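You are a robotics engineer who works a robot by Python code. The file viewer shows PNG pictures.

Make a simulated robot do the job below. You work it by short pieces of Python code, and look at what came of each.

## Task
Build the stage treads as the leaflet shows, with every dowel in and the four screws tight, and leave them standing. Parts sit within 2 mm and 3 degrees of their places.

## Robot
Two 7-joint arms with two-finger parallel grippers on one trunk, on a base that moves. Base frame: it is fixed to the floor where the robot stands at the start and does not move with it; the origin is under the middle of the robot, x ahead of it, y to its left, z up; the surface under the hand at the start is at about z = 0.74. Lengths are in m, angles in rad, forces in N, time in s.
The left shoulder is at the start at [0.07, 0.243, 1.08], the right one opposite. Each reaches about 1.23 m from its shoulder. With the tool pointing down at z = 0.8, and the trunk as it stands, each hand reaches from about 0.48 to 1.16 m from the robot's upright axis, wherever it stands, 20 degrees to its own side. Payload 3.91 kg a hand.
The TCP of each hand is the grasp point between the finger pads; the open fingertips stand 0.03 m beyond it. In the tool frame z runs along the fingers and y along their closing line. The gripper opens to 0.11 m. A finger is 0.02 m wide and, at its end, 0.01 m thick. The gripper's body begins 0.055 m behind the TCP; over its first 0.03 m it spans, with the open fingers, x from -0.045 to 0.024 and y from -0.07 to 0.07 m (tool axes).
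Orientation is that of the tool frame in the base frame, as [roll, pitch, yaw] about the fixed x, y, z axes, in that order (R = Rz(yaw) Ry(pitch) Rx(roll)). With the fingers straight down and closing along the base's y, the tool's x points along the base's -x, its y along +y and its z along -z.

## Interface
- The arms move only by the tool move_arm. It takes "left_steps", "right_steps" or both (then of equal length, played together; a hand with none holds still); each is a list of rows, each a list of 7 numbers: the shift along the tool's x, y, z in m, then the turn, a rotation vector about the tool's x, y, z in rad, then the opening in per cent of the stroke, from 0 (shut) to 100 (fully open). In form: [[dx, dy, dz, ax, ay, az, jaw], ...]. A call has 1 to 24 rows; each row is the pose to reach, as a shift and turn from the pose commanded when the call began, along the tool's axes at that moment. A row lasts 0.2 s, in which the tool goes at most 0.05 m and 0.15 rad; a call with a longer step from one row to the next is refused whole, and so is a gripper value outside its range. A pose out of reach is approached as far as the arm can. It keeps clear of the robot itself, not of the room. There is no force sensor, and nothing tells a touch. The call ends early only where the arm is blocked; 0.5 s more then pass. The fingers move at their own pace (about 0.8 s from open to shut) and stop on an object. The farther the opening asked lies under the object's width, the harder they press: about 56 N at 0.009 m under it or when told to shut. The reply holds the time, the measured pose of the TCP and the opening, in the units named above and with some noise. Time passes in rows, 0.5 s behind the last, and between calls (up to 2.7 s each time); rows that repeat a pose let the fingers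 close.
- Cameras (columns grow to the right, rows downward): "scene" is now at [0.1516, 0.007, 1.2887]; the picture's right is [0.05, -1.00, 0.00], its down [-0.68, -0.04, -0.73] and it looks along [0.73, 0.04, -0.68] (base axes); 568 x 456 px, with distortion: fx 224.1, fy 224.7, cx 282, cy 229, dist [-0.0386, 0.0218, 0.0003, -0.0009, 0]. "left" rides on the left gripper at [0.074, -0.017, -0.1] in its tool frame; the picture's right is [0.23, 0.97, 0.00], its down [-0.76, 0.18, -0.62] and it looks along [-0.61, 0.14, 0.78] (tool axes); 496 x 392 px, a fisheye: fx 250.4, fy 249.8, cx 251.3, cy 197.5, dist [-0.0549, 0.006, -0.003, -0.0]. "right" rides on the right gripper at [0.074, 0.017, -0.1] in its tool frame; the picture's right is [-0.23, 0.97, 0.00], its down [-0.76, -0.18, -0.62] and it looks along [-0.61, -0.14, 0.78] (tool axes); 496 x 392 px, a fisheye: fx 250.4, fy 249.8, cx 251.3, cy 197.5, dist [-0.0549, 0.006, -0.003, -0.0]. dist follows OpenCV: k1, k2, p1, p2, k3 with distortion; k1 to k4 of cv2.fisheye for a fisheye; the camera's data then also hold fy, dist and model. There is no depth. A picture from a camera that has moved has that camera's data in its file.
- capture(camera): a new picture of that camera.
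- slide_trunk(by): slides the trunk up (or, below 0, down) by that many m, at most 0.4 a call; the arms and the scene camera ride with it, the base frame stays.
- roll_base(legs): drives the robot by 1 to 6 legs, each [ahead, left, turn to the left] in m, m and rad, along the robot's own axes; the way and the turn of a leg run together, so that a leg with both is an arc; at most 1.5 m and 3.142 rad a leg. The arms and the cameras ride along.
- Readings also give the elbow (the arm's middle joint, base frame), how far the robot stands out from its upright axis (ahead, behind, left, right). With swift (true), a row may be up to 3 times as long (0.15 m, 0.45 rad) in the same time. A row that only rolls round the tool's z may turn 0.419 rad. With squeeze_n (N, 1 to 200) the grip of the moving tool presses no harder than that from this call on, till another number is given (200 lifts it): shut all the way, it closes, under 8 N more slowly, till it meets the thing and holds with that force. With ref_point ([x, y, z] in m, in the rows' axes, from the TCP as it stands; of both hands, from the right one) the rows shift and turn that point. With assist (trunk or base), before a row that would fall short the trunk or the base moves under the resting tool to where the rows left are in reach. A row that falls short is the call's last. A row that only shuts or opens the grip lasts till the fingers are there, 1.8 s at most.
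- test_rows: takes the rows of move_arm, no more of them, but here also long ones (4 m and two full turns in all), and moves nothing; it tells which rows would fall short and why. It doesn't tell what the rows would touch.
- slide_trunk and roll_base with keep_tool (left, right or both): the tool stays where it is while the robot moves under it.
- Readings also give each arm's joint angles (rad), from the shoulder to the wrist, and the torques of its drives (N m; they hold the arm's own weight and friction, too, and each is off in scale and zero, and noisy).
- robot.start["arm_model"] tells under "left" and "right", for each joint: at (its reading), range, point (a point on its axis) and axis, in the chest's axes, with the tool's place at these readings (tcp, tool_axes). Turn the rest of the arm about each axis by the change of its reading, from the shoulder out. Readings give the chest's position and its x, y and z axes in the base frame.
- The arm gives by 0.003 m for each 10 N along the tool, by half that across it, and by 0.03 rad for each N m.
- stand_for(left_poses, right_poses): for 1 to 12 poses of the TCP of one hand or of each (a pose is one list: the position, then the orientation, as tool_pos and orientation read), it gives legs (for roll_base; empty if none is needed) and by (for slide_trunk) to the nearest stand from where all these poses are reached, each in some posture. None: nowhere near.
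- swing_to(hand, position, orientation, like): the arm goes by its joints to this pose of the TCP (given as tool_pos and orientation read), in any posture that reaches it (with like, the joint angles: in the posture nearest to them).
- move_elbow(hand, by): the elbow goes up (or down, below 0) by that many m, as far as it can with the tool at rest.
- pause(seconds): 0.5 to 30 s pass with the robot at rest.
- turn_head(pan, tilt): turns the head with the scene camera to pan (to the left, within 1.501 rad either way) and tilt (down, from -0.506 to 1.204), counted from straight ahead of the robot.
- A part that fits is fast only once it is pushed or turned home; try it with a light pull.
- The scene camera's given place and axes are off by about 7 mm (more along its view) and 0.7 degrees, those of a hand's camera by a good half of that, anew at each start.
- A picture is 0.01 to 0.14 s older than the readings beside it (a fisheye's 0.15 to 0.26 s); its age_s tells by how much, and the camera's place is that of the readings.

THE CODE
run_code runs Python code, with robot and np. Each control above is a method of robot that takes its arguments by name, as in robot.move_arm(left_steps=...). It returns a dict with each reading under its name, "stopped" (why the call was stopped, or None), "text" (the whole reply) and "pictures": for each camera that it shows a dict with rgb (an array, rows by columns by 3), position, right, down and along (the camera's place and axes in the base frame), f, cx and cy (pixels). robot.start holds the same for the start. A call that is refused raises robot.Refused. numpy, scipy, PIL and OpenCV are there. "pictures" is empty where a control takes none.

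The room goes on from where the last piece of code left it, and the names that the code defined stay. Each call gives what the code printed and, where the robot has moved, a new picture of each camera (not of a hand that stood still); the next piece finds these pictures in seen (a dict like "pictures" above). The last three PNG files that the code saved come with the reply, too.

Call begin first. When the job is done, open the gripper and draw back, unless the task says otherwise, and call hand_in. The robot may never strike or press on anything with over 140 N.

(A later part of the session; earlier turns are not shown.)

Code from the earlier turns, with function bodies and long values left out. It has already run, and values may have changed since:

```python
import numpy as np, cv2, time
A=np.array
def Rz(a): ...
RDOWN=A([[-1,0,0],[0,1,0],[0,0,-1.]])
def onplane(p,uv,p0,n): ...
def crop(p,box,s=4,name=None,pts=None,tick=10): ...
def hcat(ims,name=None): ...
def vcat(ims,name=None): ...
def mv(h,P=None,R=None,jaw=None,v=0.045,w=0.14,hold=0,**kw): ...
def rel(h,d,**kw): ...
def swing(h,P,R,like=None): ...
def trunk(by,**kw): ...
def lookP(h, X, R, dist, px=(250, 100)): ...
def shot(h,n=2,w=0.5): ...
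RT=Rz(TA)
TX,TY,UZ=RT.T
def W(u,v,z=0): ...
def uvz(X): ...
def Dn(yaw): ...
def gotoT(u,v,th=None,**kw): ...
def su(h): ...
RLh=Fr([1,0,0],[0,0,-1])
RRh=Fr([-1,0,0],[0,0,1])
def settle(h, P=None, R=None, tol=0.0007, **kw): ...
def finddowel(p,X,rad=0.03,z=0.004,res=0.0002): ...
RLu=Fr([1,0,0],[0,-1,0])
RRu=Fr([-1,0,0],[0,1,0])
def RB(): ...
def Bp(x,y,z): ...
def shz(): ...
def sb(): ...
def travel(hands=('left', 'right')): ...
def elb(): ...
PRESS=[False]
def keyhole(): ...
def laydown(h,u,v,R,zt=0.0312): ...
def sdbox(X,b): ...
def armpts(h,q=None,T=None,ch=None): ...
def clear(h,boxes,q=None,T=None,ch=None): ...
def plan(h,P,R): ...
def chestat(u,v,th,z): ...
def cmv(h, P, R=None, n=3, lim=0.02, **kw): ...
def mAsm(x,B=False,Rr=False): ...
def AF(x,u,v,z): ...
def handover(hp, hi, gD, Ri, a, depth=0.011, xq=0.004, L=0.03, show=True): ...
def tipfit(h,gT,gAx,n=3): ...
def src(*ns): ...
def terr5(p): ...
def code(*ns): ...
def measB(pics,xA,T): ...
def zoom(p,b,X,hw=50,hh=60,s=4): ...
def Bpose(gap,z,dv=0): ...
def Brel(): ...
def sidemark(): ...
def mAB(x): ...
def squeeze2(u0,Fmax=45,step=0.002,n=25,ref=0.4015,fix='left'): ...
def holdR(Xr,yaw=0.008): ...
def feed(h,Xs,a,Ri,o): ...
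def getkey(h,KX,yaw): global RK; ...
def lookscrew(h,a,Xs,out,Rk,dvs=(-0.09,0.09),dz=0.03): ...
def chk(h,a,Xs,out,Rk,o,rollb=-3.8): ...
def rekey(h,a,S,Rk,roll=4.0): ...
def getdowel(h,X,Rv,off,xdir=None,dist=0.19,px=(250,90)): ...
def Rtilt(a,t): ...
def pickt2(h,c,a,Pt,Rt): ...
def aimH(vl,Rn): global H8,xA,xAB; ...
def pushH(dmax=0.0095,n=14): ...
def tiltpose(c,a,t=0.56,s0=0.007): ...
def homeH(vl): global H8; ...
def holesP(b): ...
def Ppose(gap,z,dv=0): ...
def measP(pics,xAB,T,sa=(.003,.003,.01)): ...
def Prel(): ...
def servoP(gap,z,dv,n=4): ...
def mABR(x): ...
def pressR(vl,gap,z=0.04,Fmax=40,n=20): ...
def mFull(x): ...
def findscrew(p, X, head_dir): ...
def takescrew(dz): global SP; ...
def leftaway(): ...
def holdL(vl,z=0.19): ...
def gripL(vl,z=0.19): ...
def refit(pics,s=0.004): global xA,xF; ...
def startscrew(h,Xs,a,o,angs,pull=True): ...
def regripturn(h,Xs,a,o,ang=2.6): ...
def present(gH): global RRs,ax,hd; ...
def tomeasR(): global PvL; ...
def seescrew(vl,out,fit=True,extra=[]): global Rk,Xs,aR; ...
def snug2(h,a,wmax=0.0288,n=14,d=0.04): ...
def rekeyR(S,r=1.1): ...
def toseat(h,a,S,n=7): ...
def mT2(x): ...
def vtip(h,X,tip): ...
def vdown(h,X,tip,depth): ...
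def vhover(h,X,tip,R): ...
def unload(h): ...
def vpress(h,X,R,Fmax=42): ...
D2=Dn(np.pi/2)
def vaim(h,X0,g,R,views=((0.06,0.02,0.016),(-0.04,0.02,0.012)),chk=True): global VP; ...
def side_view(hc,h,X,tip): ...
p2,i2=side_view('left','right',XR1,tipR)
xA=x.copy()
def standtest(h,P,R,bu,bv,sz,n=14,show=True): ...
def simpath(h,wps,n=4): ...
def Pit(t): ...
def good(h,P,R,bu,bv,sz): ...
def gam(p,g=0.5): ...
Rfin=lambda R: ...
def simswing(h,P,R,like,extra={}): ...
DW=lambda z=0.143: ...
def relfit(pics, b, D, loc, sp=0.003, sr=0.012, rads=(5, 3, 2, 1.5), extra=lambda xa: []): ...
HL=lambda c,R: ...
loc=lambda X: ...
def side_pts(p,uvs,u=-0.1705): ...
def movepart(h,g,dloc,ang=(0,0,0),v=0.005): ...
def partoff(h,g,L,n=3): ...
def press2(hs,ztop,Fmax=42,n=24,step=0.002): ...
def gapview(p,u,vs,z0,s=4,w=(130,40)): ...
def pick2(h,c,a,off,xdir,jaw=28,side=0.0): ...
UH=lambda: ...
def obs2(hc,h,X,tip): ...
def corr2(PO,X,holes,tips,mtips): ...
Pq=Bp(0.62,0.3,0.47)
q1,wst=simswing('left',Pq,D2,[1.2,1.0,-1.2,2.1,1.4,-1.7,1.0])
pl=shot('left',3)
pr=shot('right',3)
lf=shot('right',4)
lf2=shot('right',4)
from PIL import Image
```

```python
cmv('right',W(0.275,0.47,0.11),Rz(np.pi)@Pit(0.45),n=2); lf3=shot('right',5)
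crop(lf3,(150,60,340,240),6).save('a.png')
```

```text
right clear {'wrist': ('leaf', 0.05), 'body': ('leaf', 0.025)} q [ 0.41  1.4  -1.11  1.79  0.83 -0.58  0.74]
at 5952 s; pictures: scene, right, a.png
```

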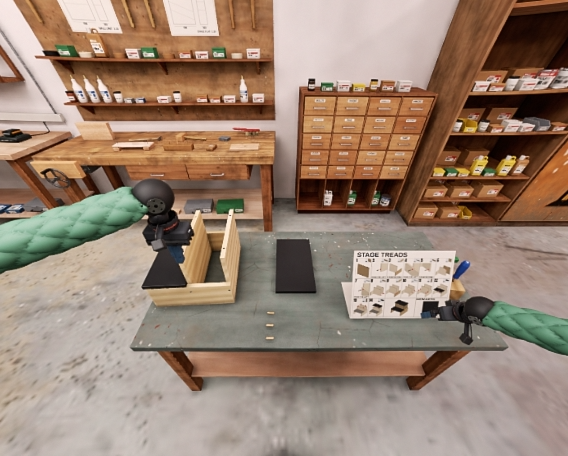

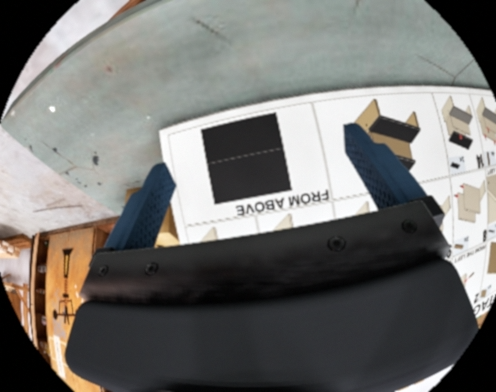

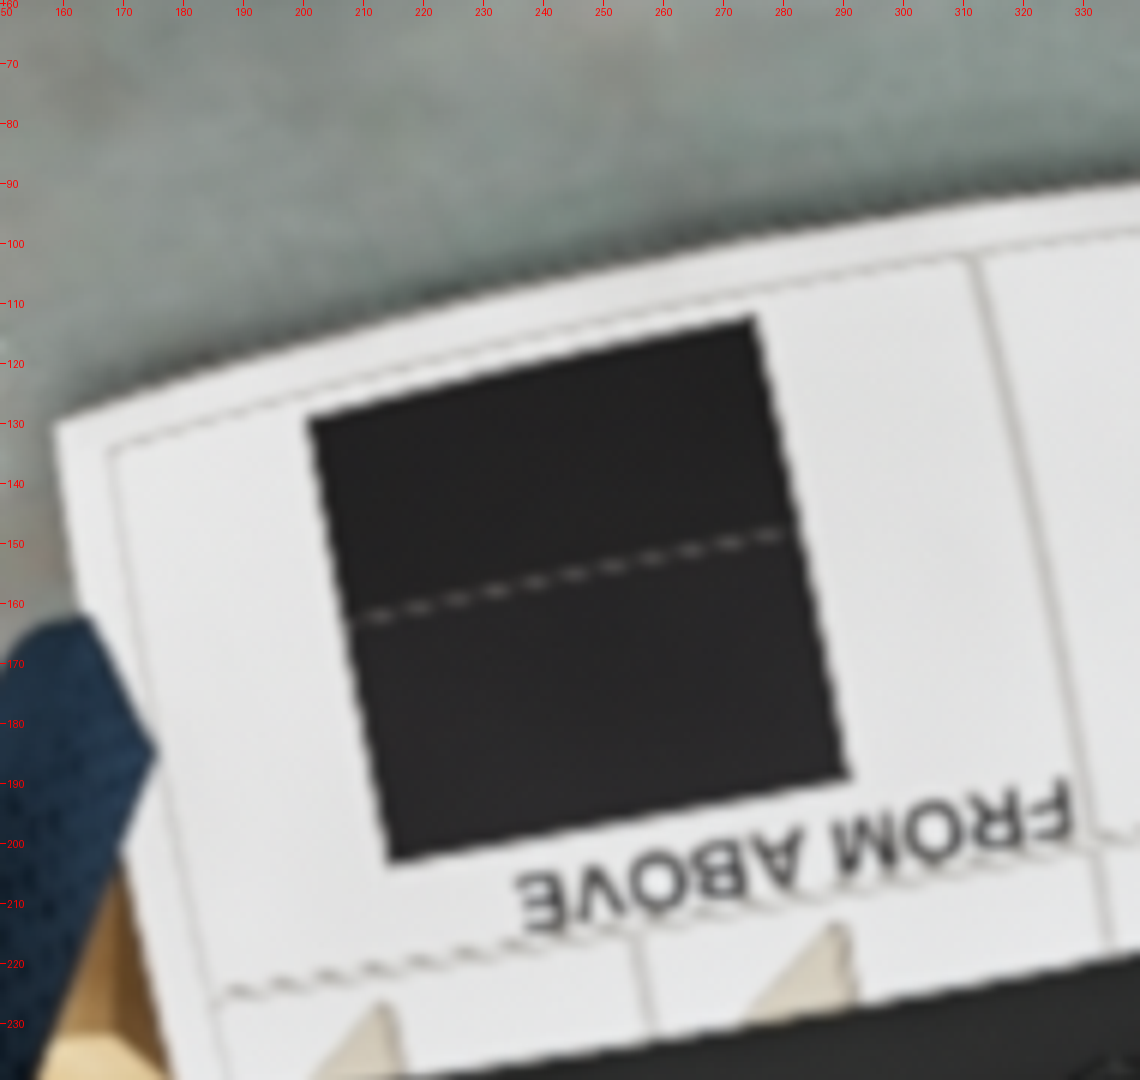

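```python
import cv2
def nrm(p,uv):
    X=np.ravel(onplane(p,uv,p['position']+p['along'],p['along']))-p['position']; return [X@p['right'],X@p['down']]
cs=A([nrm(lf3,uv) for uv in ((200.5,129.1),(275.3,112),(291.2,189.2),(214.2,203.6))],np.float32)
Hm=cv2.getPerspectiveTransform(np.float32([[0,0],[1,0],[1,1],[0,1]]),cs); print('aspect',np.linalg.norm(Hm[:,1])/np.linalg.norm(Hm[:,0]))
Hi=np.linalg.inv(Hm)
for uv in ((213,162),(245,155),(277,148.5)): q=Hi@np.r_[nrm(lf3,uv),1]; print('upper share',1-q[1]/q[2])
cmv('right',W(0.35,0.35,0.3),Rz(np.pi)@Pit(0.2),jaw=0); Dm=Dn(-np.pi/2); cmv('right',W(0.33,0.1,0.33),Dm)
cmv('left',W(0.25,-0.25,0.3),D2)
cmv('left',lookP('left',W(0.2,-0.2,0.004),D2,0.19,(250,90)),D2); pl=shot('left',3); fl=finddowel(pl,W(0.2,-0.2)); print(uvz(fl[0]),fl[1]@RT)
gDL=pick2('left',fl[0],fl[1],0.0105,D2[:,0],jaw=26); cmv('left',W(0.28,-0.25,0.3),D2); cmv('left',Bp(0.6,0.3,0.45),RB()@RDOWN)
```

```text
aspect 1.0028581966290566
upper share 0.5291847151025115
upper share 0.5291881846470051
upper share 0.5301606687370704
right clear {} q [ 0.52  1.56 -0.99  2.24  1.11 -1.07  0.8 ]
right clear {} q [ 0.84  1.05 -1.13  2.31  1.17 -1.64 -0.4 ]
left clear {} q [ 1.09  0.73 -1.42  2.08  1.18 -1.59 -0.25]
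left clear {} q [ 0.95  0.49 -1.53  1.66  0.99 -1.37 -0.36]
[ 0.2002 -0.2004  0.004 ] [-0.0032  1.      0.    ]
left clear {} q [ 0.94  0.57 -1.53  1.71  0.99 -1.35 -0.37]
30.6/0.2 30.6/0.6 29.3/-0.4 29.1/3.2
held [-0.0109  0.0027  0.026 ] w 0.0062
left clear {} q [ 1.08  0.76 -1.44  2.15  1.15 -1.58 -0.2 ]
left clear {} q [ 1.09  1.12 -1.12  2.25  1.4  -1.7   1.07]
at 5988 s; pictures: scene, right, left
```

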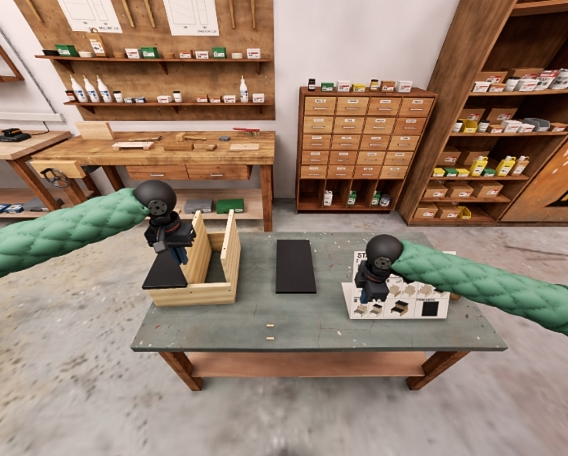

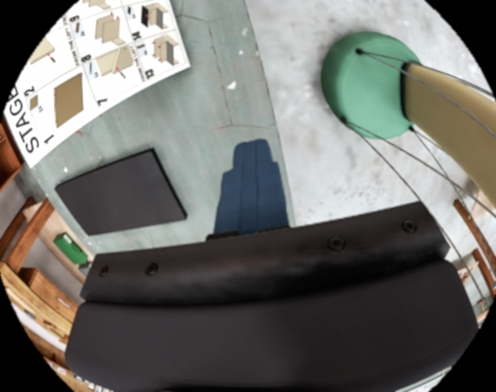

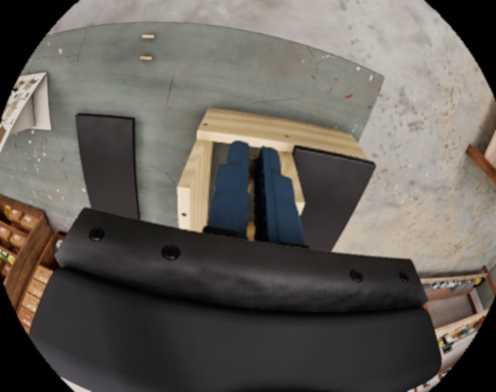

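```python
cmv('right',lookP('right',W(0.255,-0.2,0.004),Dm,0.19,(250,90)),Dm); pr=shot('right',3); fr=finddowel(pr,W(0.255,-0.2)); print(uvz(fr[0]),fr[1]@RT)
gDR=pick2('right',fr[0],fr[1],0.0105,Dm[:,0],jaw=26); cmv('right',W(0.3,-0.1,0.33),Dm); cmv('right',Bp(0.6,-0.3,0.45),RB()@RDOWN); travel(); elb()
gotoT(0.85,-0.15,np.pi/2); gotoT(0.85,-1.2,np.pi/2); gotoT(0.45,-1.28,np.pi/2); gotoT(-0.03,-1.28,np.pi/2); gotoT(-0.03,-1.12,np.pi/2); sb()
```

```text
right clear {} q [ 0.76  0.34 -1.37  1.68  0.8  -1.54 -0.3 ]
[ 0.2568 -0.2026  0.004 ] [0.0018 1.     0.    ]
right clear {} q [ 0.75  0.41 -1.36  1.74  0.81 -1.54 -0.31]
30.1/-0.0 29.7/-0.1 29.6/4.8
held [-0.0105 -0.0002  0.026 ] w 0.0062
right clear {} q [ 0.95  0.63 -1.24  2.18  1.11 -1.78 -0.16]
right clear {} q [ 0.92  1.09 -0.92  2.24  1.37 -1.78  1.03]
elbows [ 0.55 -0.86  0.59] [0.57 0.56 0.55] [0.656, 0.27, 0.803, 0.803]
base uv [-0.037 -1.123] th 1.575 shz 1.433
at 6034 s; pictures: scene, right, left
```

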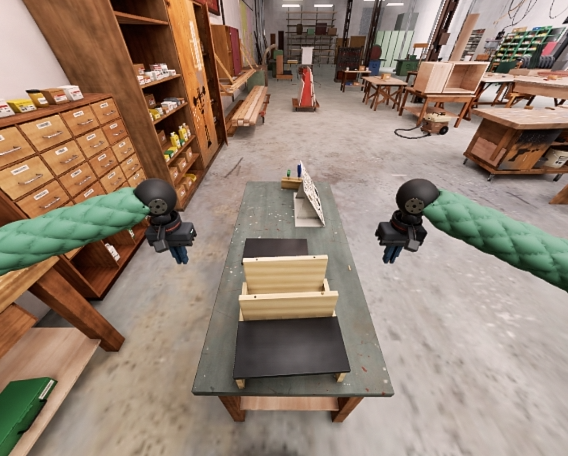

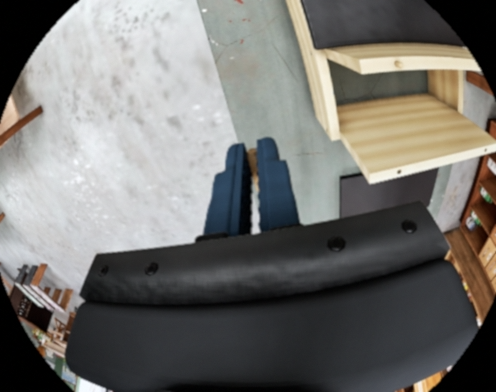

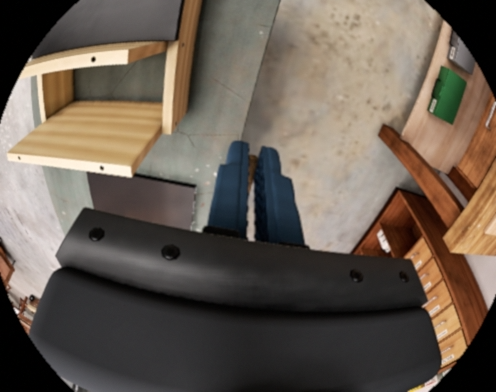

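```python
refit([shot('left',3),shot('right',3)],0.002); Ra=RT@Rz(xA[2]); RRv=Rz(xA[2])@RRu; RLv=Rz(xA[2])@RLu
cmv('left',W(-0.38,-0.44,0.42),RLh); cmv('right',W(0.32,-0.44,0.42),RRh)
cmv('left',W(-0.28,-0.41,0.36),RLv); cmv('right',W(0.23,-0.39,0.36),RRv)
XB1,tipL,im1=vaim('left',UH()[1],gDL,RLv,views=((-0.04,0.02,0.016),(0.06,0.02,0.024)),chk=False); pl=VP
XB2,tipR,im2=vaim('right',UH()[3],gDR,RRv,views=((0.06,0.02,0.02),(-0.04,0.02,0.012)),chk=False); pr=VP
vcat([im1,im2],'a.png');
```

```text
n 1133 med|r| 0.28 inl 0.86 shifts mm [ 0.5  0.6  0.2 -0.5 -0.5  0.4]
xA [-0.021  -0.5479  0.0615]
left clear {} q [ 0.46  1.09 -0.64  1.75  2.72 -1.13 -0.06]
right clear {} q [ 0.31  1.03 -0.42  1.74  2.62 -1.2   0.02]
left clear {} q [ 0.45  0.9  -0.66  1.73  2.54 -0.99  1.57]
right clear {} q [ 0.51  0.89 -0.68  1.62  2.56 -1.17  1.55]
n 143 med|r| 0.21 inl 0.95 shifts mm [ 0.  -0.4  0.1 -0.   0.3 -0.2]
x [-0.0209 -0.5495  0.0644 -0.0005] model [-0.3 -1.9 -0.5] tri [ 2.3 -2.3 -2.9] blobs [array([-0.5, -2.9, -0.5]), array([-0.9, -0.9, -0.5])]
n 122 med|r| 0.34 inl 0.69 shifts mm [ 0.  -0.2  0.  -0.   0.2  0. ]
x [-0.021  -0.5483  0.0615  0.0002] model [ 0.  -0.4  0.2] tri [ 4.5 -1.2  1. ] blobs [array([ 3.6, -1.8,  0.2]), array([ 3.5, -1.1,  0.2])]
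at 6060 s; pictures: scene, right, left, a.png
```

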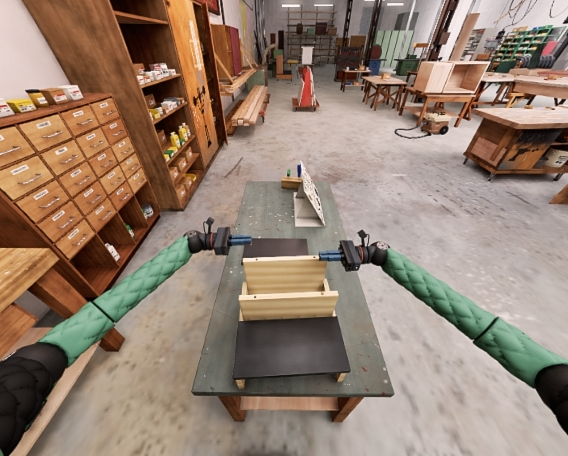

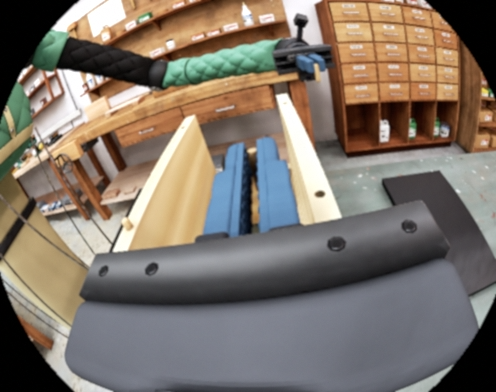

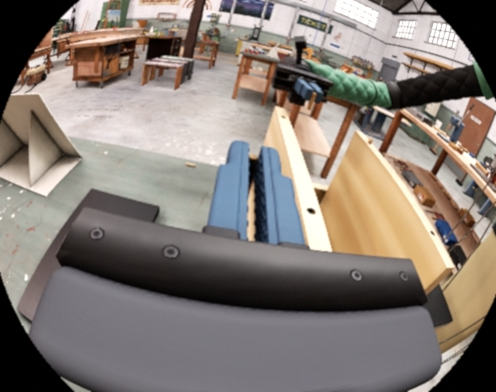

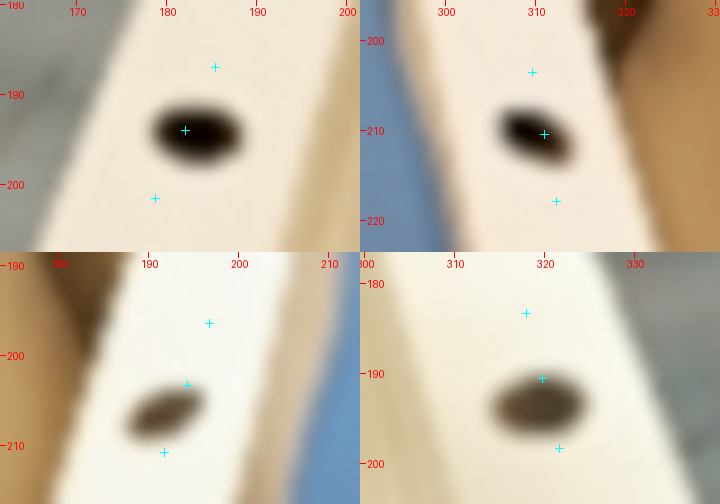

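```python
XB1=UH()[1]+RT@A([-0.0002,-0.0019,-0.001]); XB2=UH()[3]+RT@A([0.0003,-0.0003,0.0])
mv('left',XB1+UZ*0.02-RLv@tipL,RLv); settle('left',XB1+UZ*0.007-RLv@tipL,RLv,v=0.006,tol=0.0005)
mv('right',XB2+UZ*0.02+Ra@A([0.03,-0.05,0.01])-RRv@tipR,RRv)
p1,i1=side_view('right','left',XB1,tipL)
cmv('right',XB1+Ra@A([0.07,-0.075,0.07]),Rtilt(Ra@A([-np.cos(0.3),np.sin(0.3),0]),0.1),n=4); p2,i2=side_view('right','left',XB1,tipL)
hcat([i1,i2],'a.png');
```

```text
model tip-X [-0.4  0.5  6.8] cam [ 0.241  -0.4034  0.4099] [[289.8, 105.1], [289.3, 101.1]]
Traceback (most recent call last):
  File "code339", line 5, in <module>
    cmv('right',XB1+Ra@A([0.07,-0.075,0.07]),Rtilt(Ra@A([-np.cos(0.3),np.sin(0.3),0]),0.1),n=4); p2,i2=side_view('right','left',XB1,tipL)
    ~~~^^^^^^^^^^^^^^^^^^^^^^^^^^^^^^^^^^^^^^^^^^^^^^^^^^^^^^^^^^^^^^^^^^^^^^^^^^^^^^^^^^^^^^^^
  File "code123", line 9, in cmv
    if m[1][1]<lim: raise RuntimeError('close %s'%(m,))
                    ^^^^^^^^^^^^^^^^^^^^^^^^^^^^^^^^^^^
RuntimeError: close ('body', ('B', 0.018))
at 6067 s; pictures: scene, right, left
```

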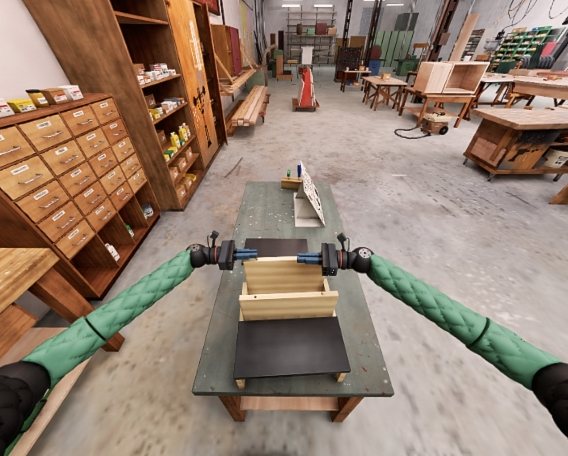

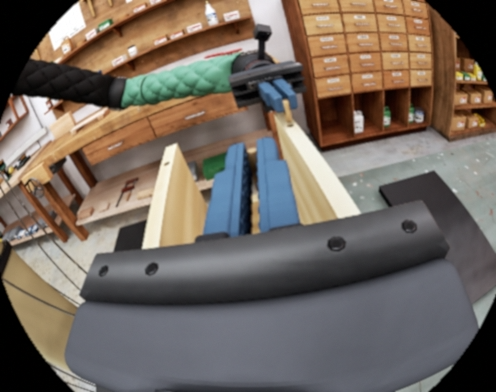

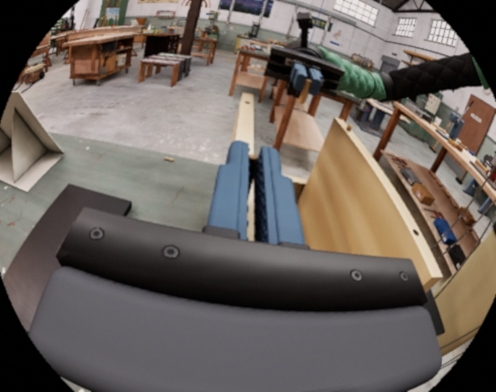

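```python
rel('right',UZ*0.02); p2,i2=side_view('right','left',XB1,tipL); hcat([i1,i2],'a.png');
```

```text
model tip-X [-1.   0.6  6.4] cam [ 0.1381 -0.4373  0.44  ] [[291.5, 139.6], [291.0, 134.9]]
at 6068 s; pictures: scene, right, a.png
```

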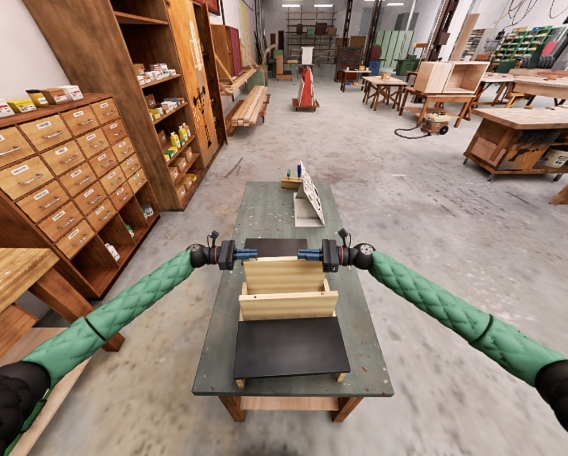

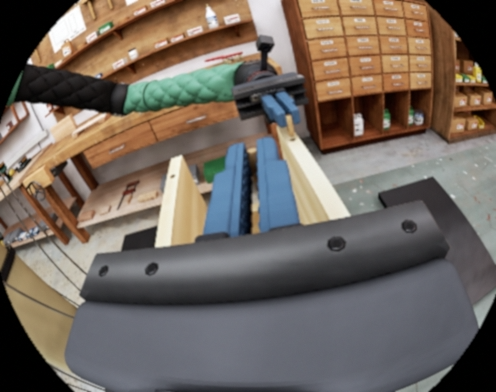

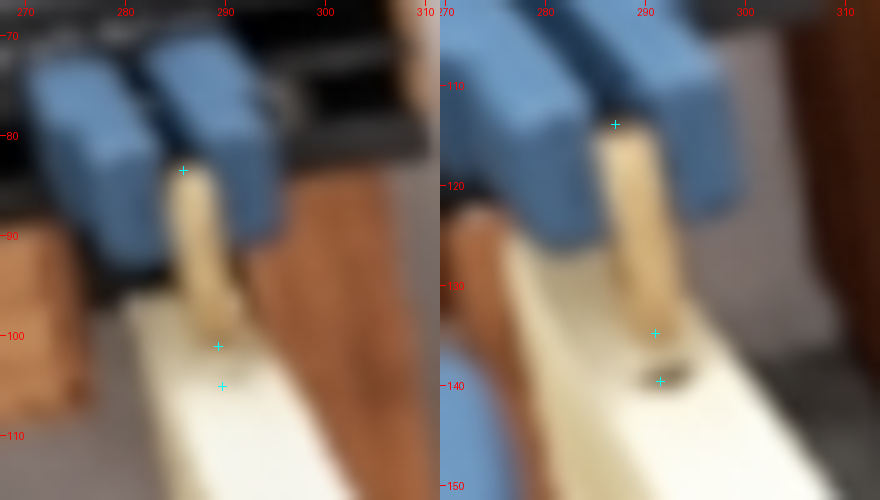

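```python
cmv('right',XB2+Ra@A([0.06,-0.04,0.075]),RRv,n=2)
XB1=XB1+RT@A([0,0.0005,0])
ok=vdown('left',XB1,tipL,0.0095); print(ok); unload('left')
if ok: vpress('left',XB1,RLv,Fmax=42).save('a.png'); PRESS[0]=False
else: rel('left',UZ*0.005,v=0.005)
```

```text
right clear {'body': ('B', 0.073)} q [ 0.5   0.84 -0.72  1.74  2.49 -1.03  1.59]
[ 0.4 -0.8  5. ] F0 | [-0.2  1.4  2.8] F0 | [ 0.  -0.6  0.7] F-1 | [-0.1 -1.  -1.3] F-2 | [ 0.5 -0.5 -2.9] F4 | [ 1.2 -0.1 -3. ] F7 | [ 1.1 -0.2 -4. ] F7 | [ 1.   0.6 -5.2] F8 | [ 0.5 -0.1 -5.6] F12 | [ 1.1  0.  -5.8] F14 | [ 0.5 -0.7 -8.1] F19 | [ 0.7 -0.6 -8.1] F18 | [  0.3  -0.6 -11.7] F18
True
23.6 F-1 | 21.6 F1 | 21.4 F9 | 20.9 F20 | 19.5 F23 | 17.5 F28 | 15.2 F30 | 14.6 F37 | 13.4 F40 | 12.1 F42 | 10.4 F46 [ 0.7 -0.8 10.4]
at 6111 s; pictures: scene, right, left, a.png
```

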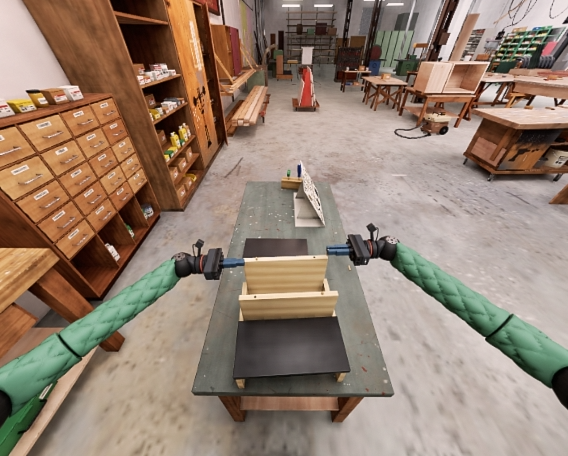

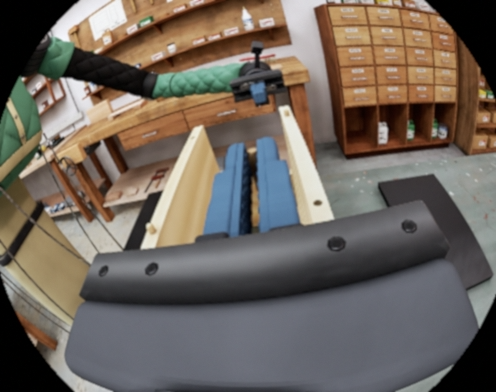

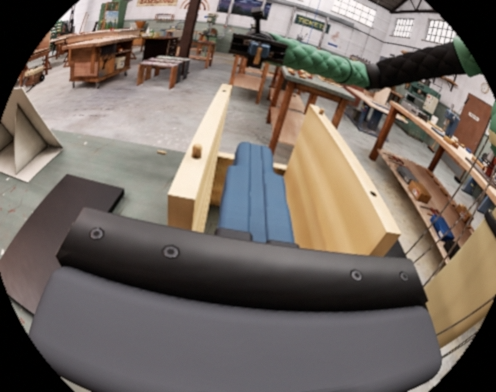

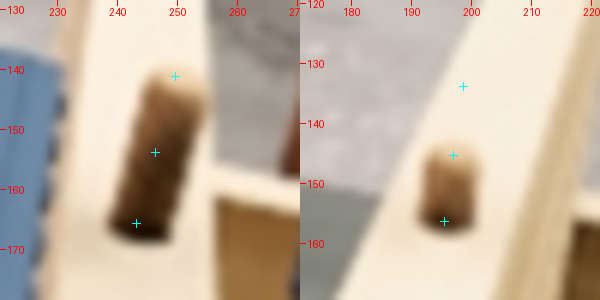

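```python
cmv('left',XB1+Ra@A([-0.09,-0.05,0.09]),RLv,n=2)
cmv('right',XB2+UZ*0.025-RRv@tipR,RRv,n=1,lim=0.01); settle('right',XB2+UZ*0.006-RRv@tipR,RRv,v=0.006,tol=0.0005)
cmv('left',XB2+Ra@A([-0.09,-0.05,0.085]),Rtilt(Ra@A([1,0,0]),0.12),n=3); p1,i1=side_view('left','right',XB2,tipR)
cmv('left',XB2+Ra@A([-0.02,-0.11,0.085]),Rtilt(Ra@A([np.cos(0.45),np.sin(0.45),0]),0.12),n=3); p2,i2=side_view('left','right',XB2,tipR)
hcat([i1,i2],'a.png');
```

```text
left clear {} q [ 0.41  0.9  -0.68  1.86  2.5  -0.88  1.59]
right clear {'wrist': ('B', 0.067), 'body': ('B', 0.029)} q [ 0.55  0.73 -0.76  1.62  2.45 -1.04  1.59]
left clear {'fore': ('B', 0.072), 'wrist': ('B', 0.059), 'body': ('B', 0.046)} q [ 0.69  0.68 -1.03  1.88  2.12 -0.57  1.93]
model tip-X [ 1.4 -0.1  4.9] cam [-0.101  -0.4236  0.4485] [[185.7, 176.7], [186.4, 172.1]]
left clear {'fore': ('A', 0.058), 'wrist': ('A', 0.053), 'body': ('A', 0.048)} q [ 0.34  0.44 -0.8   2.11  0.74 -0.51  3.01]
model tip-X [ 2.5 -0.4  4.5] cam [-0.0239 -0.5227  0.4511] [[138.4, 186.2], [140.1, 181.7]]
at 6126 s; pictures: scene, right, left, a.png
```

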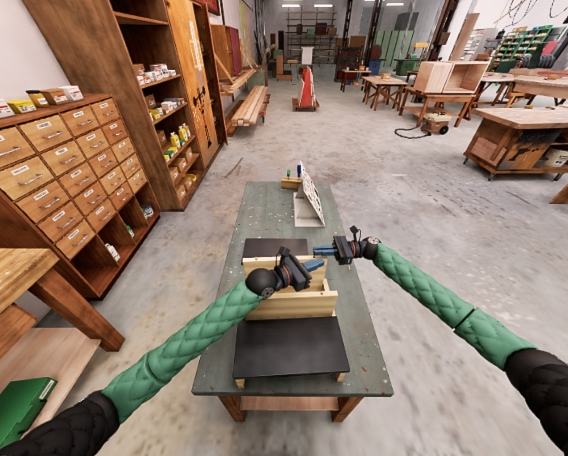

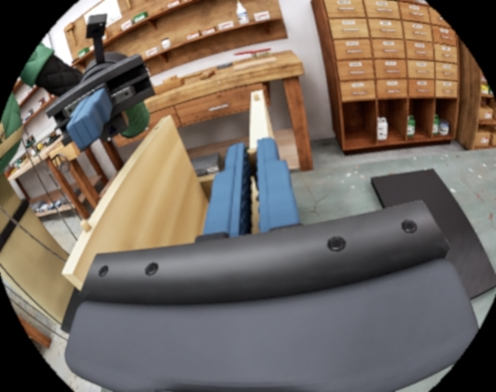

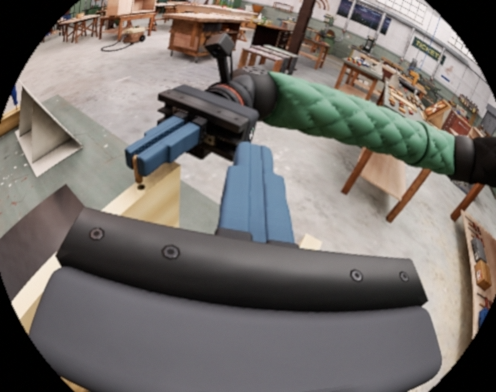

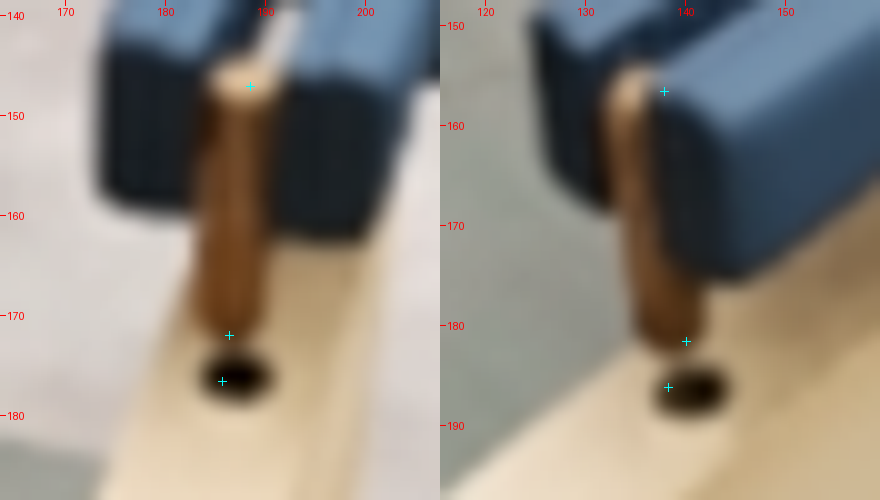

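```python
Xn=corr2([p1,p2],XB2,[(187.2,176.3),(140.7,186.6)],[(186.4,170.6),(138.7,180.8)],[(186.4,172.1),(140.1,181.7)])
dd=(Xn-XB2)@RT; Xn=XB2+RT@A([dd[0],dd[1],-0.001])
settle('right',Xn+UZ*0.004-RRv@tipR,RRv,v=0.004,tol=0.0005); p3,i3=side_view('left','right',Xn,tipR); i3.save('a.png')
```

```text
corr [ 3.9 -0.6 -4.4] [-0.  -0.2 -0.   0.2]
model tip-X [-0.3  0.1  4.1] cam [-0.024  -0.5226  0.4511] [[141.8, 185.2], [141.2, 182.3]]
at 6131 s; pictures: scene, right, a.png
```

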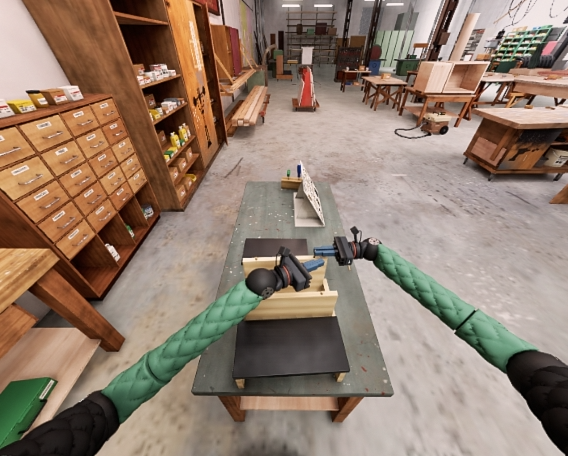

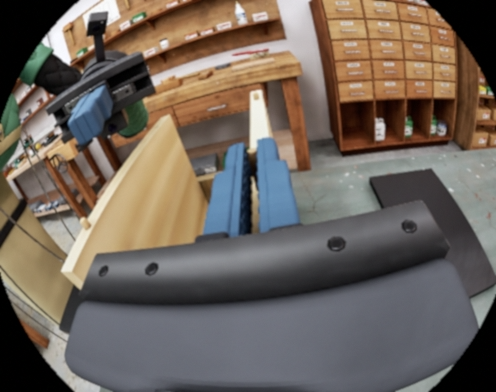

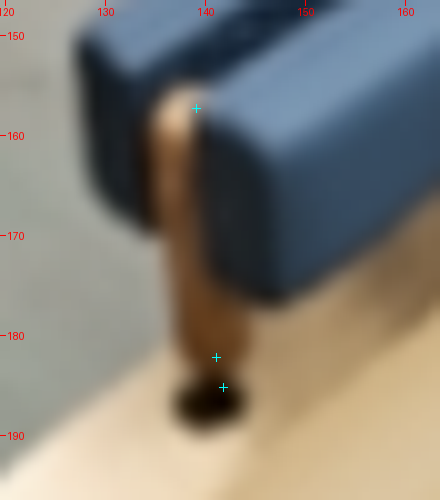

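```python
Xn=XB2+RT@A([0.0024,-0.001,-0.001])
settle('right',Xn+UZ*0.004-RRv@tipR,RRv,v=0.004,tol=0.0005)
ok=vdown('right',Xn,tipR,0.010); print(ok); unload('right'); p4,i4=side_view('left','right',Xn,tipR); i4.save('a.png')
```

```text
[-0.6 -0.5  3. ] F0 | [0.9 0.5 0.9] F1 | [ 1.1  1.1 -0.2] F6 | [ 0.   1.5 -0.2] F12
False
model tip-X [1.  0.3 0.2] cam [-0.0235 -0.5227  0.4512] [[140.9, 186.5], [141.4, 185.7]]
at 6140 s; pictures: scene, right, a.png
```

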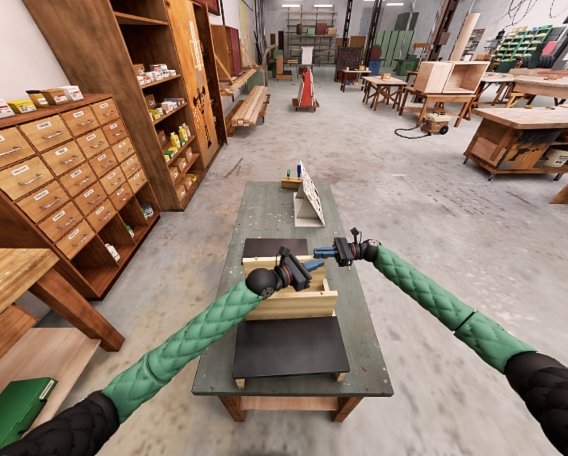

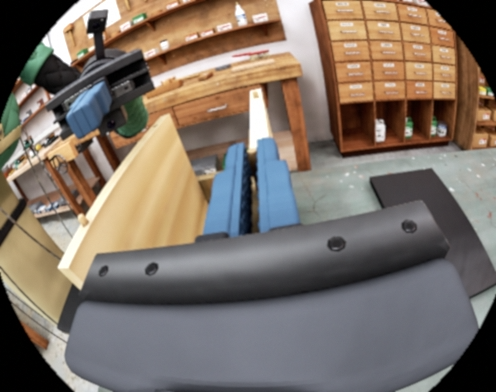

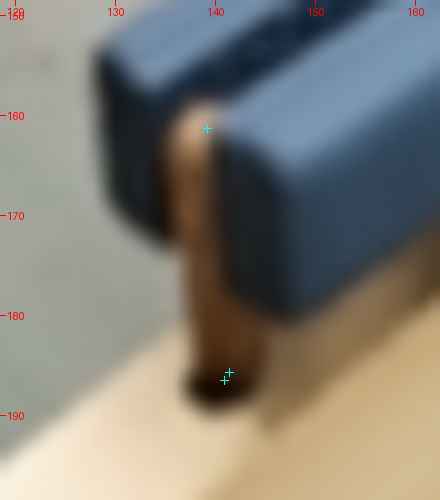

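```python
Xn=Xn+RT@A([-0.0009,-0.0009,0])
rel('right',UZ*0.003,v=0.004); settle('right',Xn+UZ*0.003-RRv@tipR,RRv,v=0.004,tol=0.0005)
ok=vdown('right',Xn,tipR,0.010); print(ok); unload('right'); p4,i4=side_view('left','right',Xn,tipR); i4.save('a.png')
```

```text
[-0.7  0.1  1.3] F1 | [0.9 0.6 0.3] F-0 | [ 0.9  1.8 -2.9] F-0 | [-0.2  0.6 -2.9] F3 | [ 0.7  1.1 -4.5] F4 | [ 1.1  0.9 -6. ] F6 | [ 0.5  1.4 -8.2] F7 | [ 1.   0.6 -9.7] F4 | [  1.3   0.3 -10.5] F9
True
model tip-X [  1.2   1.6 -13.4] cam [-0.0241 -0.5225  0.4515] [[140.9, 187.5], [141.9, 195.6]]
at 6155 s; pictures: scene, right, a.png
```

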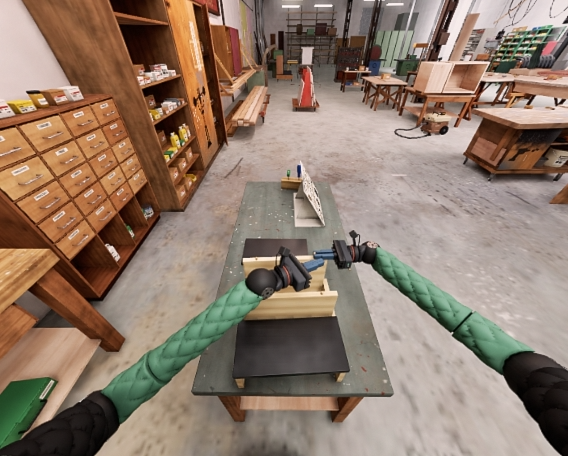

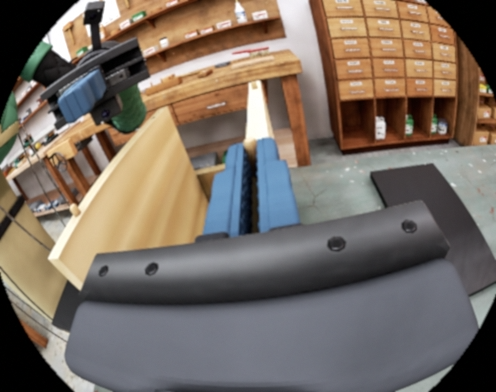

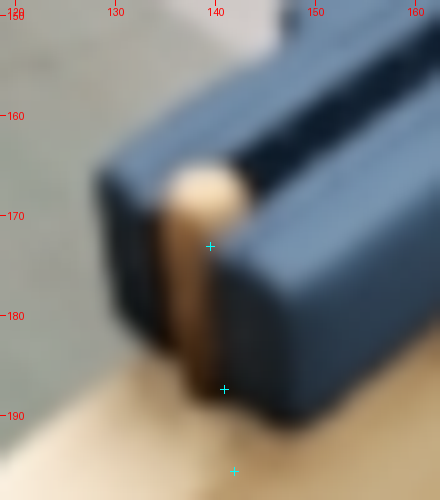

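```python
XB2=Xn+RT@A([0.0005,0.0005,0])
im=vpress('right',XB2,RRv,Fmax=43); PRESS[0]=False
p4,i4=side_view('left','right',XB2,tipR); hcat([im,i4],'a.png'); su('left')
cmv('left',XB2+Ra@A([-0.09,-0.06,0.11]),Rtilt(Ra@A([1,0,0]),0.12),n=3); cmv('left',W(-0.3,-0.44,0.42),RLu); cmv('left',W(-0.38,-0.44,0.44),RLh); cmv('left',W(-0.34,-0.5,0.46),D2)
cmv('right',W(0.27,-0.44,0.42),RRu); cmv('right',W(0.32,-0.44,0.44),RRh); cmv('right',W(0.27,-0.5,0.46),D2)
```

```text
24.9 F3 | 24.7 F11 | 22.9 F14 | 21.3 F17 | 18.6 F20 | 18.3 F27 | 16.8 F29 | 13.7 F33 | 13.6 F37 | 12.1 F39 | 11.4 F41 | 10.5 F45 [-1.1  1.7 10.5]
model tip-X [ 46.5 -37.3   5.6] cam [-0.0235 -0.5227  0.4516] [[140.7, 187.0], [200.2, 177.4]]
left uvz [ 0.0647 -0.4922  0.3686] err mm [-0.2 -1.3  1.6] deg [ 0.14 -0.07 -0.26] w 0.0000 q [ 0.34  0.44 -0.8   2.11  0.74 -0.51  3.01]
left clear {'body': ('B', 0.07)} q [ 0.55  0.6  -0.81  1.93  1.88 -0.71  2.12]
left clear {} q [ 0.33  0.86 -0.39  1.82  2.4  -1.13  1.76]
left clear {} q [ 0.24  0.66 -0.02  1.76  2.23 -1.45  0.36]
left clear {} q [ 0.84  0.99 -0.78  2.18  1.32 -1.9   0.98]
right clear {} q [ 0.36  1.   -0.49  1.8   2.57 -1.12  1.63]
right clear {} q [ 0.22  0.78 -0.08  1.77  2.33 -1.36  0.3 ]
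right clear {} q [ 0.87  1.02 -0.81  2.18  1.34 -1.87  1.  ]
at 6209 s; pictures: scene, right, left, a.png
```

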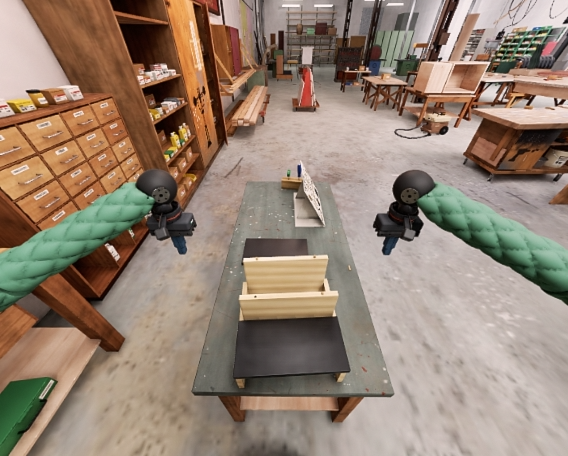

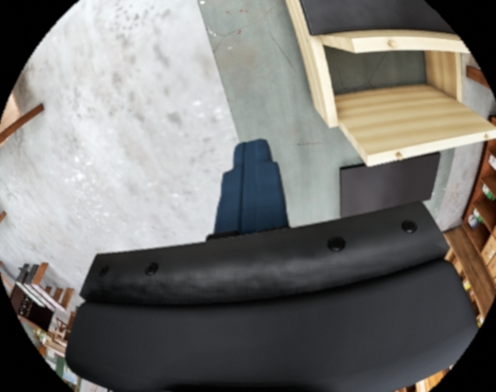

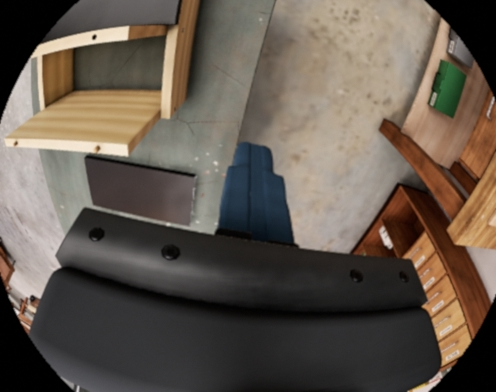

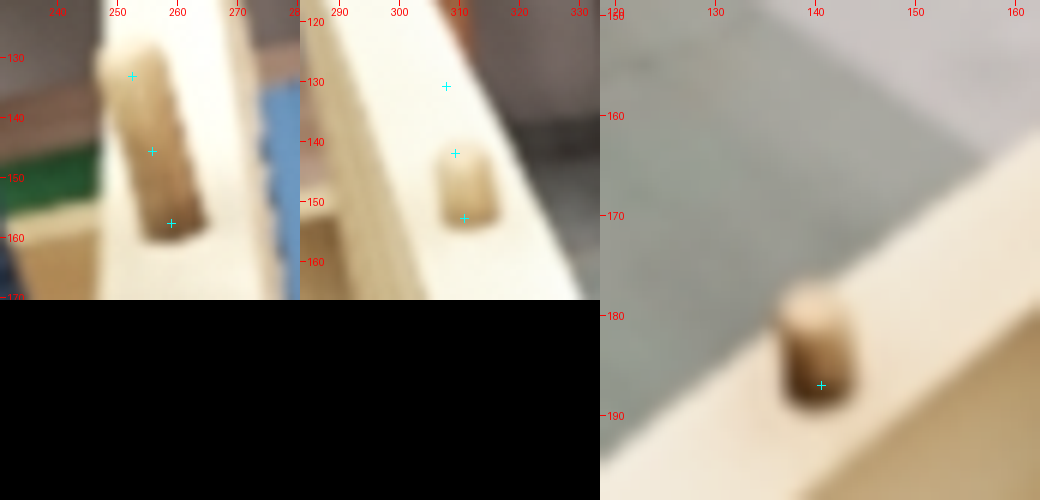

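```python
travel(); gotoT(-0.03,-1.28,np.pi/2); gotoT(0.45,-1.28,np.pi/2); gotoT(0.85,-1.2,np.pi/2); gotoT(0.85,-0.2,np.pi/2); gotoT(0.87,-0.2,np.pi); sb()
cmv('left',W(0.3,-0.25,0.3),D2)
cmv('left',lookP('left',W(0.309,-0.2,0.004),D2,0.19,(250,90)),D2); pl=shot('left',3); fl=finddowel(pl,W(0.309,-0.2)); print(uvz(fl[0]),fl[1]@RT)
gDL=pick2('left',fl[0],fl[1],0.0105,D2[:,0],jaw=26); cmv('left',W(0.3,-0.25,0.3),D2); cmv('left',Bp(0.6,0.3,0.45),RB()@RDOWN)
gotoT(0.72,-0.28,np.pi); sb(); trunk(1.42-shz())
Dp=Dn(np.pi); simpath('right',[(W(0.0,-0.08,0.3),Dp),(W(-0.285,-0.085,0.12),Dp),(W(-0.285,-0.085,0.036),Dp),(W(-0.15,-0.085,0.036),Dp),(W(-0.05,-0.085,0.036),Dp),(W(0.09,-0.085,0.036),Dp)])
```

```text
base uv [ 0.865 -0.201] th -3.139 shz 1.433
left clear {} q [ 0.93  0.64 -1.29  2.15  1.07 -1.74 -0.17]
left clear {} q [ 0.77  0.46 -1.45  1.83  0.82 -1.51 -0.22]
[ 0.3102 -0.1987  0.004 ] [-0.0012  1.      0.    ]
left clear {} q [ 0.76  0.54 -1.44  1.89  0.82 -1.5  -0.23]
29.8/-1.8 29.5/-2.0 29.1/3.0
held [-0.011  -0.0012  0.026 ] w 0.0059
left clear {} q [ 0.94  0.64 -1.3   2.16  1.07 -1.72 -0.16]
left clear {} q [ 0.89  1.08 -0.88  2.24  1.36 -1.8   1.03]
base uv [ 0.72 -0.28] th -3.140 shz 1.431
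[ 0.89  0.74 -1.05  1.87  1.11 -1.72  0.96] e 0.0000 ('upper', ('leaf', 0.119)) elb [0.31 0.31 0.43]
[ 1.05  0.24 -1.12  0.66  1.02 -1.36  0.37] e 0.0000 ('upper', ('leaf', 0.123)) elb [0.18 0.06 0.43]
[ 1.08  0.03 -1.1   0.18  1.04 -1.16  0.14] e 0.0000 ('body', ('T2', 0.073)) elb [ 0.17 -0.05  0.44]
[ 0.84  0.44 -1.15  1.11  0.96 -1.34  0.6 ] e 0.0000 ('fore', ('leaf', 0.022)) elb [0.26 0.16 0.36]
[ 0.74  0.58 -1.17  1.42  0.92 -1.38  0.77] e 0.0000 ('fore', ('leaf', -0.005)) elb [0.32 0.23 0.35]
[ 0.61  0.72 -1.19  1.75  0.84 -1.39  0.96] e 0.0000 ('fore', ('leaf', -0.011)) elb [0.39 0.3  0.34]
at 6262 s; pictures: scene, right, left
```

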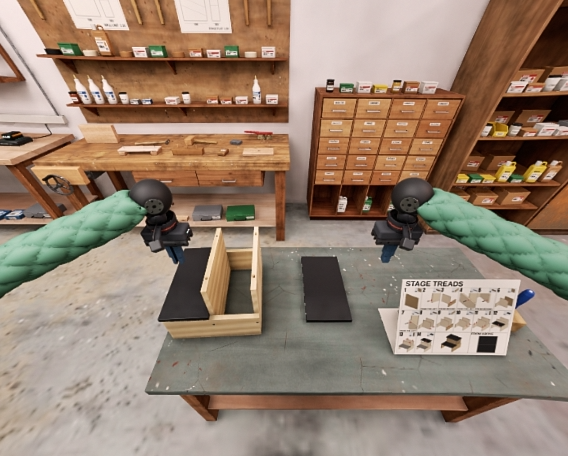

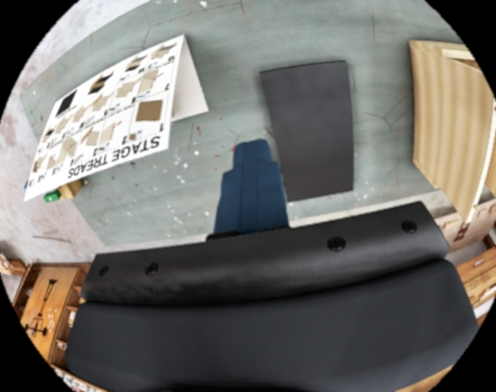

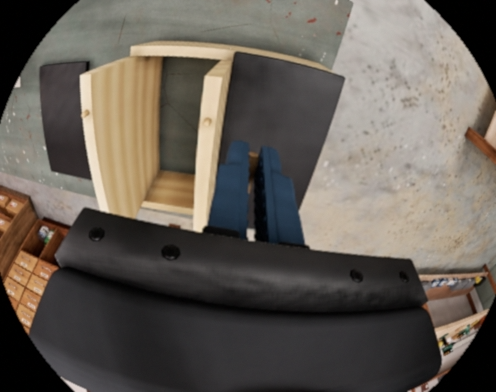

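```python
gotoT(0.85,-0.25,np.pi); gotoT(0.85,-0.25,np.pi/2); gotoT(0.85,-1.2,np.pi/2); gotoT(0.45,-1.28,np.pi/2); gotoT(-0.03,-1.27,np.pi/2); sb()
refit([shot('left',3),shot('right',3)],0.002); Ra=RT@Rz(xA[2]); RRv=Rz(xA[2])@RRu; RLv=Rz(xA[2])@RLu
cmv('left',W(-0.38,-0.6,0.42),RLh); cmv('right',W(0.32,-0.58,0.44),RRh)
cmv('left',W(-0.27,-0.58,0.36),RLv); cmv('right',W(0.2,-0.58,0.38),RRv)
XA1,tipL,im1=vaim('left',UH()[0],gDL,RLv,views=((-0.04,0.02,0.016),(0.06,0.02,0.024)),chk=False)
mv('left',XA1+UZ*0.02-RLv@tipL,RLv); settle('left',XA1+UZ*0.006-RLv@tipL,RLv,v=0.006,tol=0.0005)
cmv('right',XA1+Ra@A([0.10,-0.06,0.085]),Rtilt(Ra@A([-1,0,0]),0.12),n=3); p2,i2=side_view('right','left',XA1,tipL)
hcat([im1,i2],'a.png');
```

```text
base uv [-0.015 -1.274] th 1.573 shz 1.422
n 773 med|r| 0.23 inl 0.94 shifts mm [ 0.8  0.6  0.5 -0.8 -0.6  0. ]
xA [-0.0208 -0.5485  0.0577]
left clear {} q [ 0.28  1.01 -0.35  1.76  2.58 -1.22  0.08]
right clear {} q [ 0.34  0.97 -0.36  1.77  2.54 -1.19  0.15]
left clear {} q [ 0.39  0.93 -0.6   1.78  2.53 -1.    1.58]
right clear {} q [ 0.52  0.93 -0.73  1.79  2.58 -1.02  1.58]
n 136 med|r| 0.16 inl 0.91 shifts mm [-0.   0.2 -0.   0.  -0.2  0. ]
x [-0.0208 -0.5486  0.061   0.    ] model [ 0.  -0.5  0. ] tri [-0.9 -1.2  0.2] blobs [array([-1. , -1.2,  0. ]), array([-0.3, -1.4,  0. ])]
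right clear {'fore': ('A', 0.079), 'wrist': ('A', 0.066), 'body': ('A', 0.048)} q [ 0.7   0.72 -1.03  1.91  2.22 -0.68  1.87]
model tip-X [-2.6 -0.6  5.6] cam [ 0.0631 -0.5888  0.4514] [[326.0, 170.0], [324.8, 164.3]]
at 6311 s; pictures: scene, right, left, a.png
```

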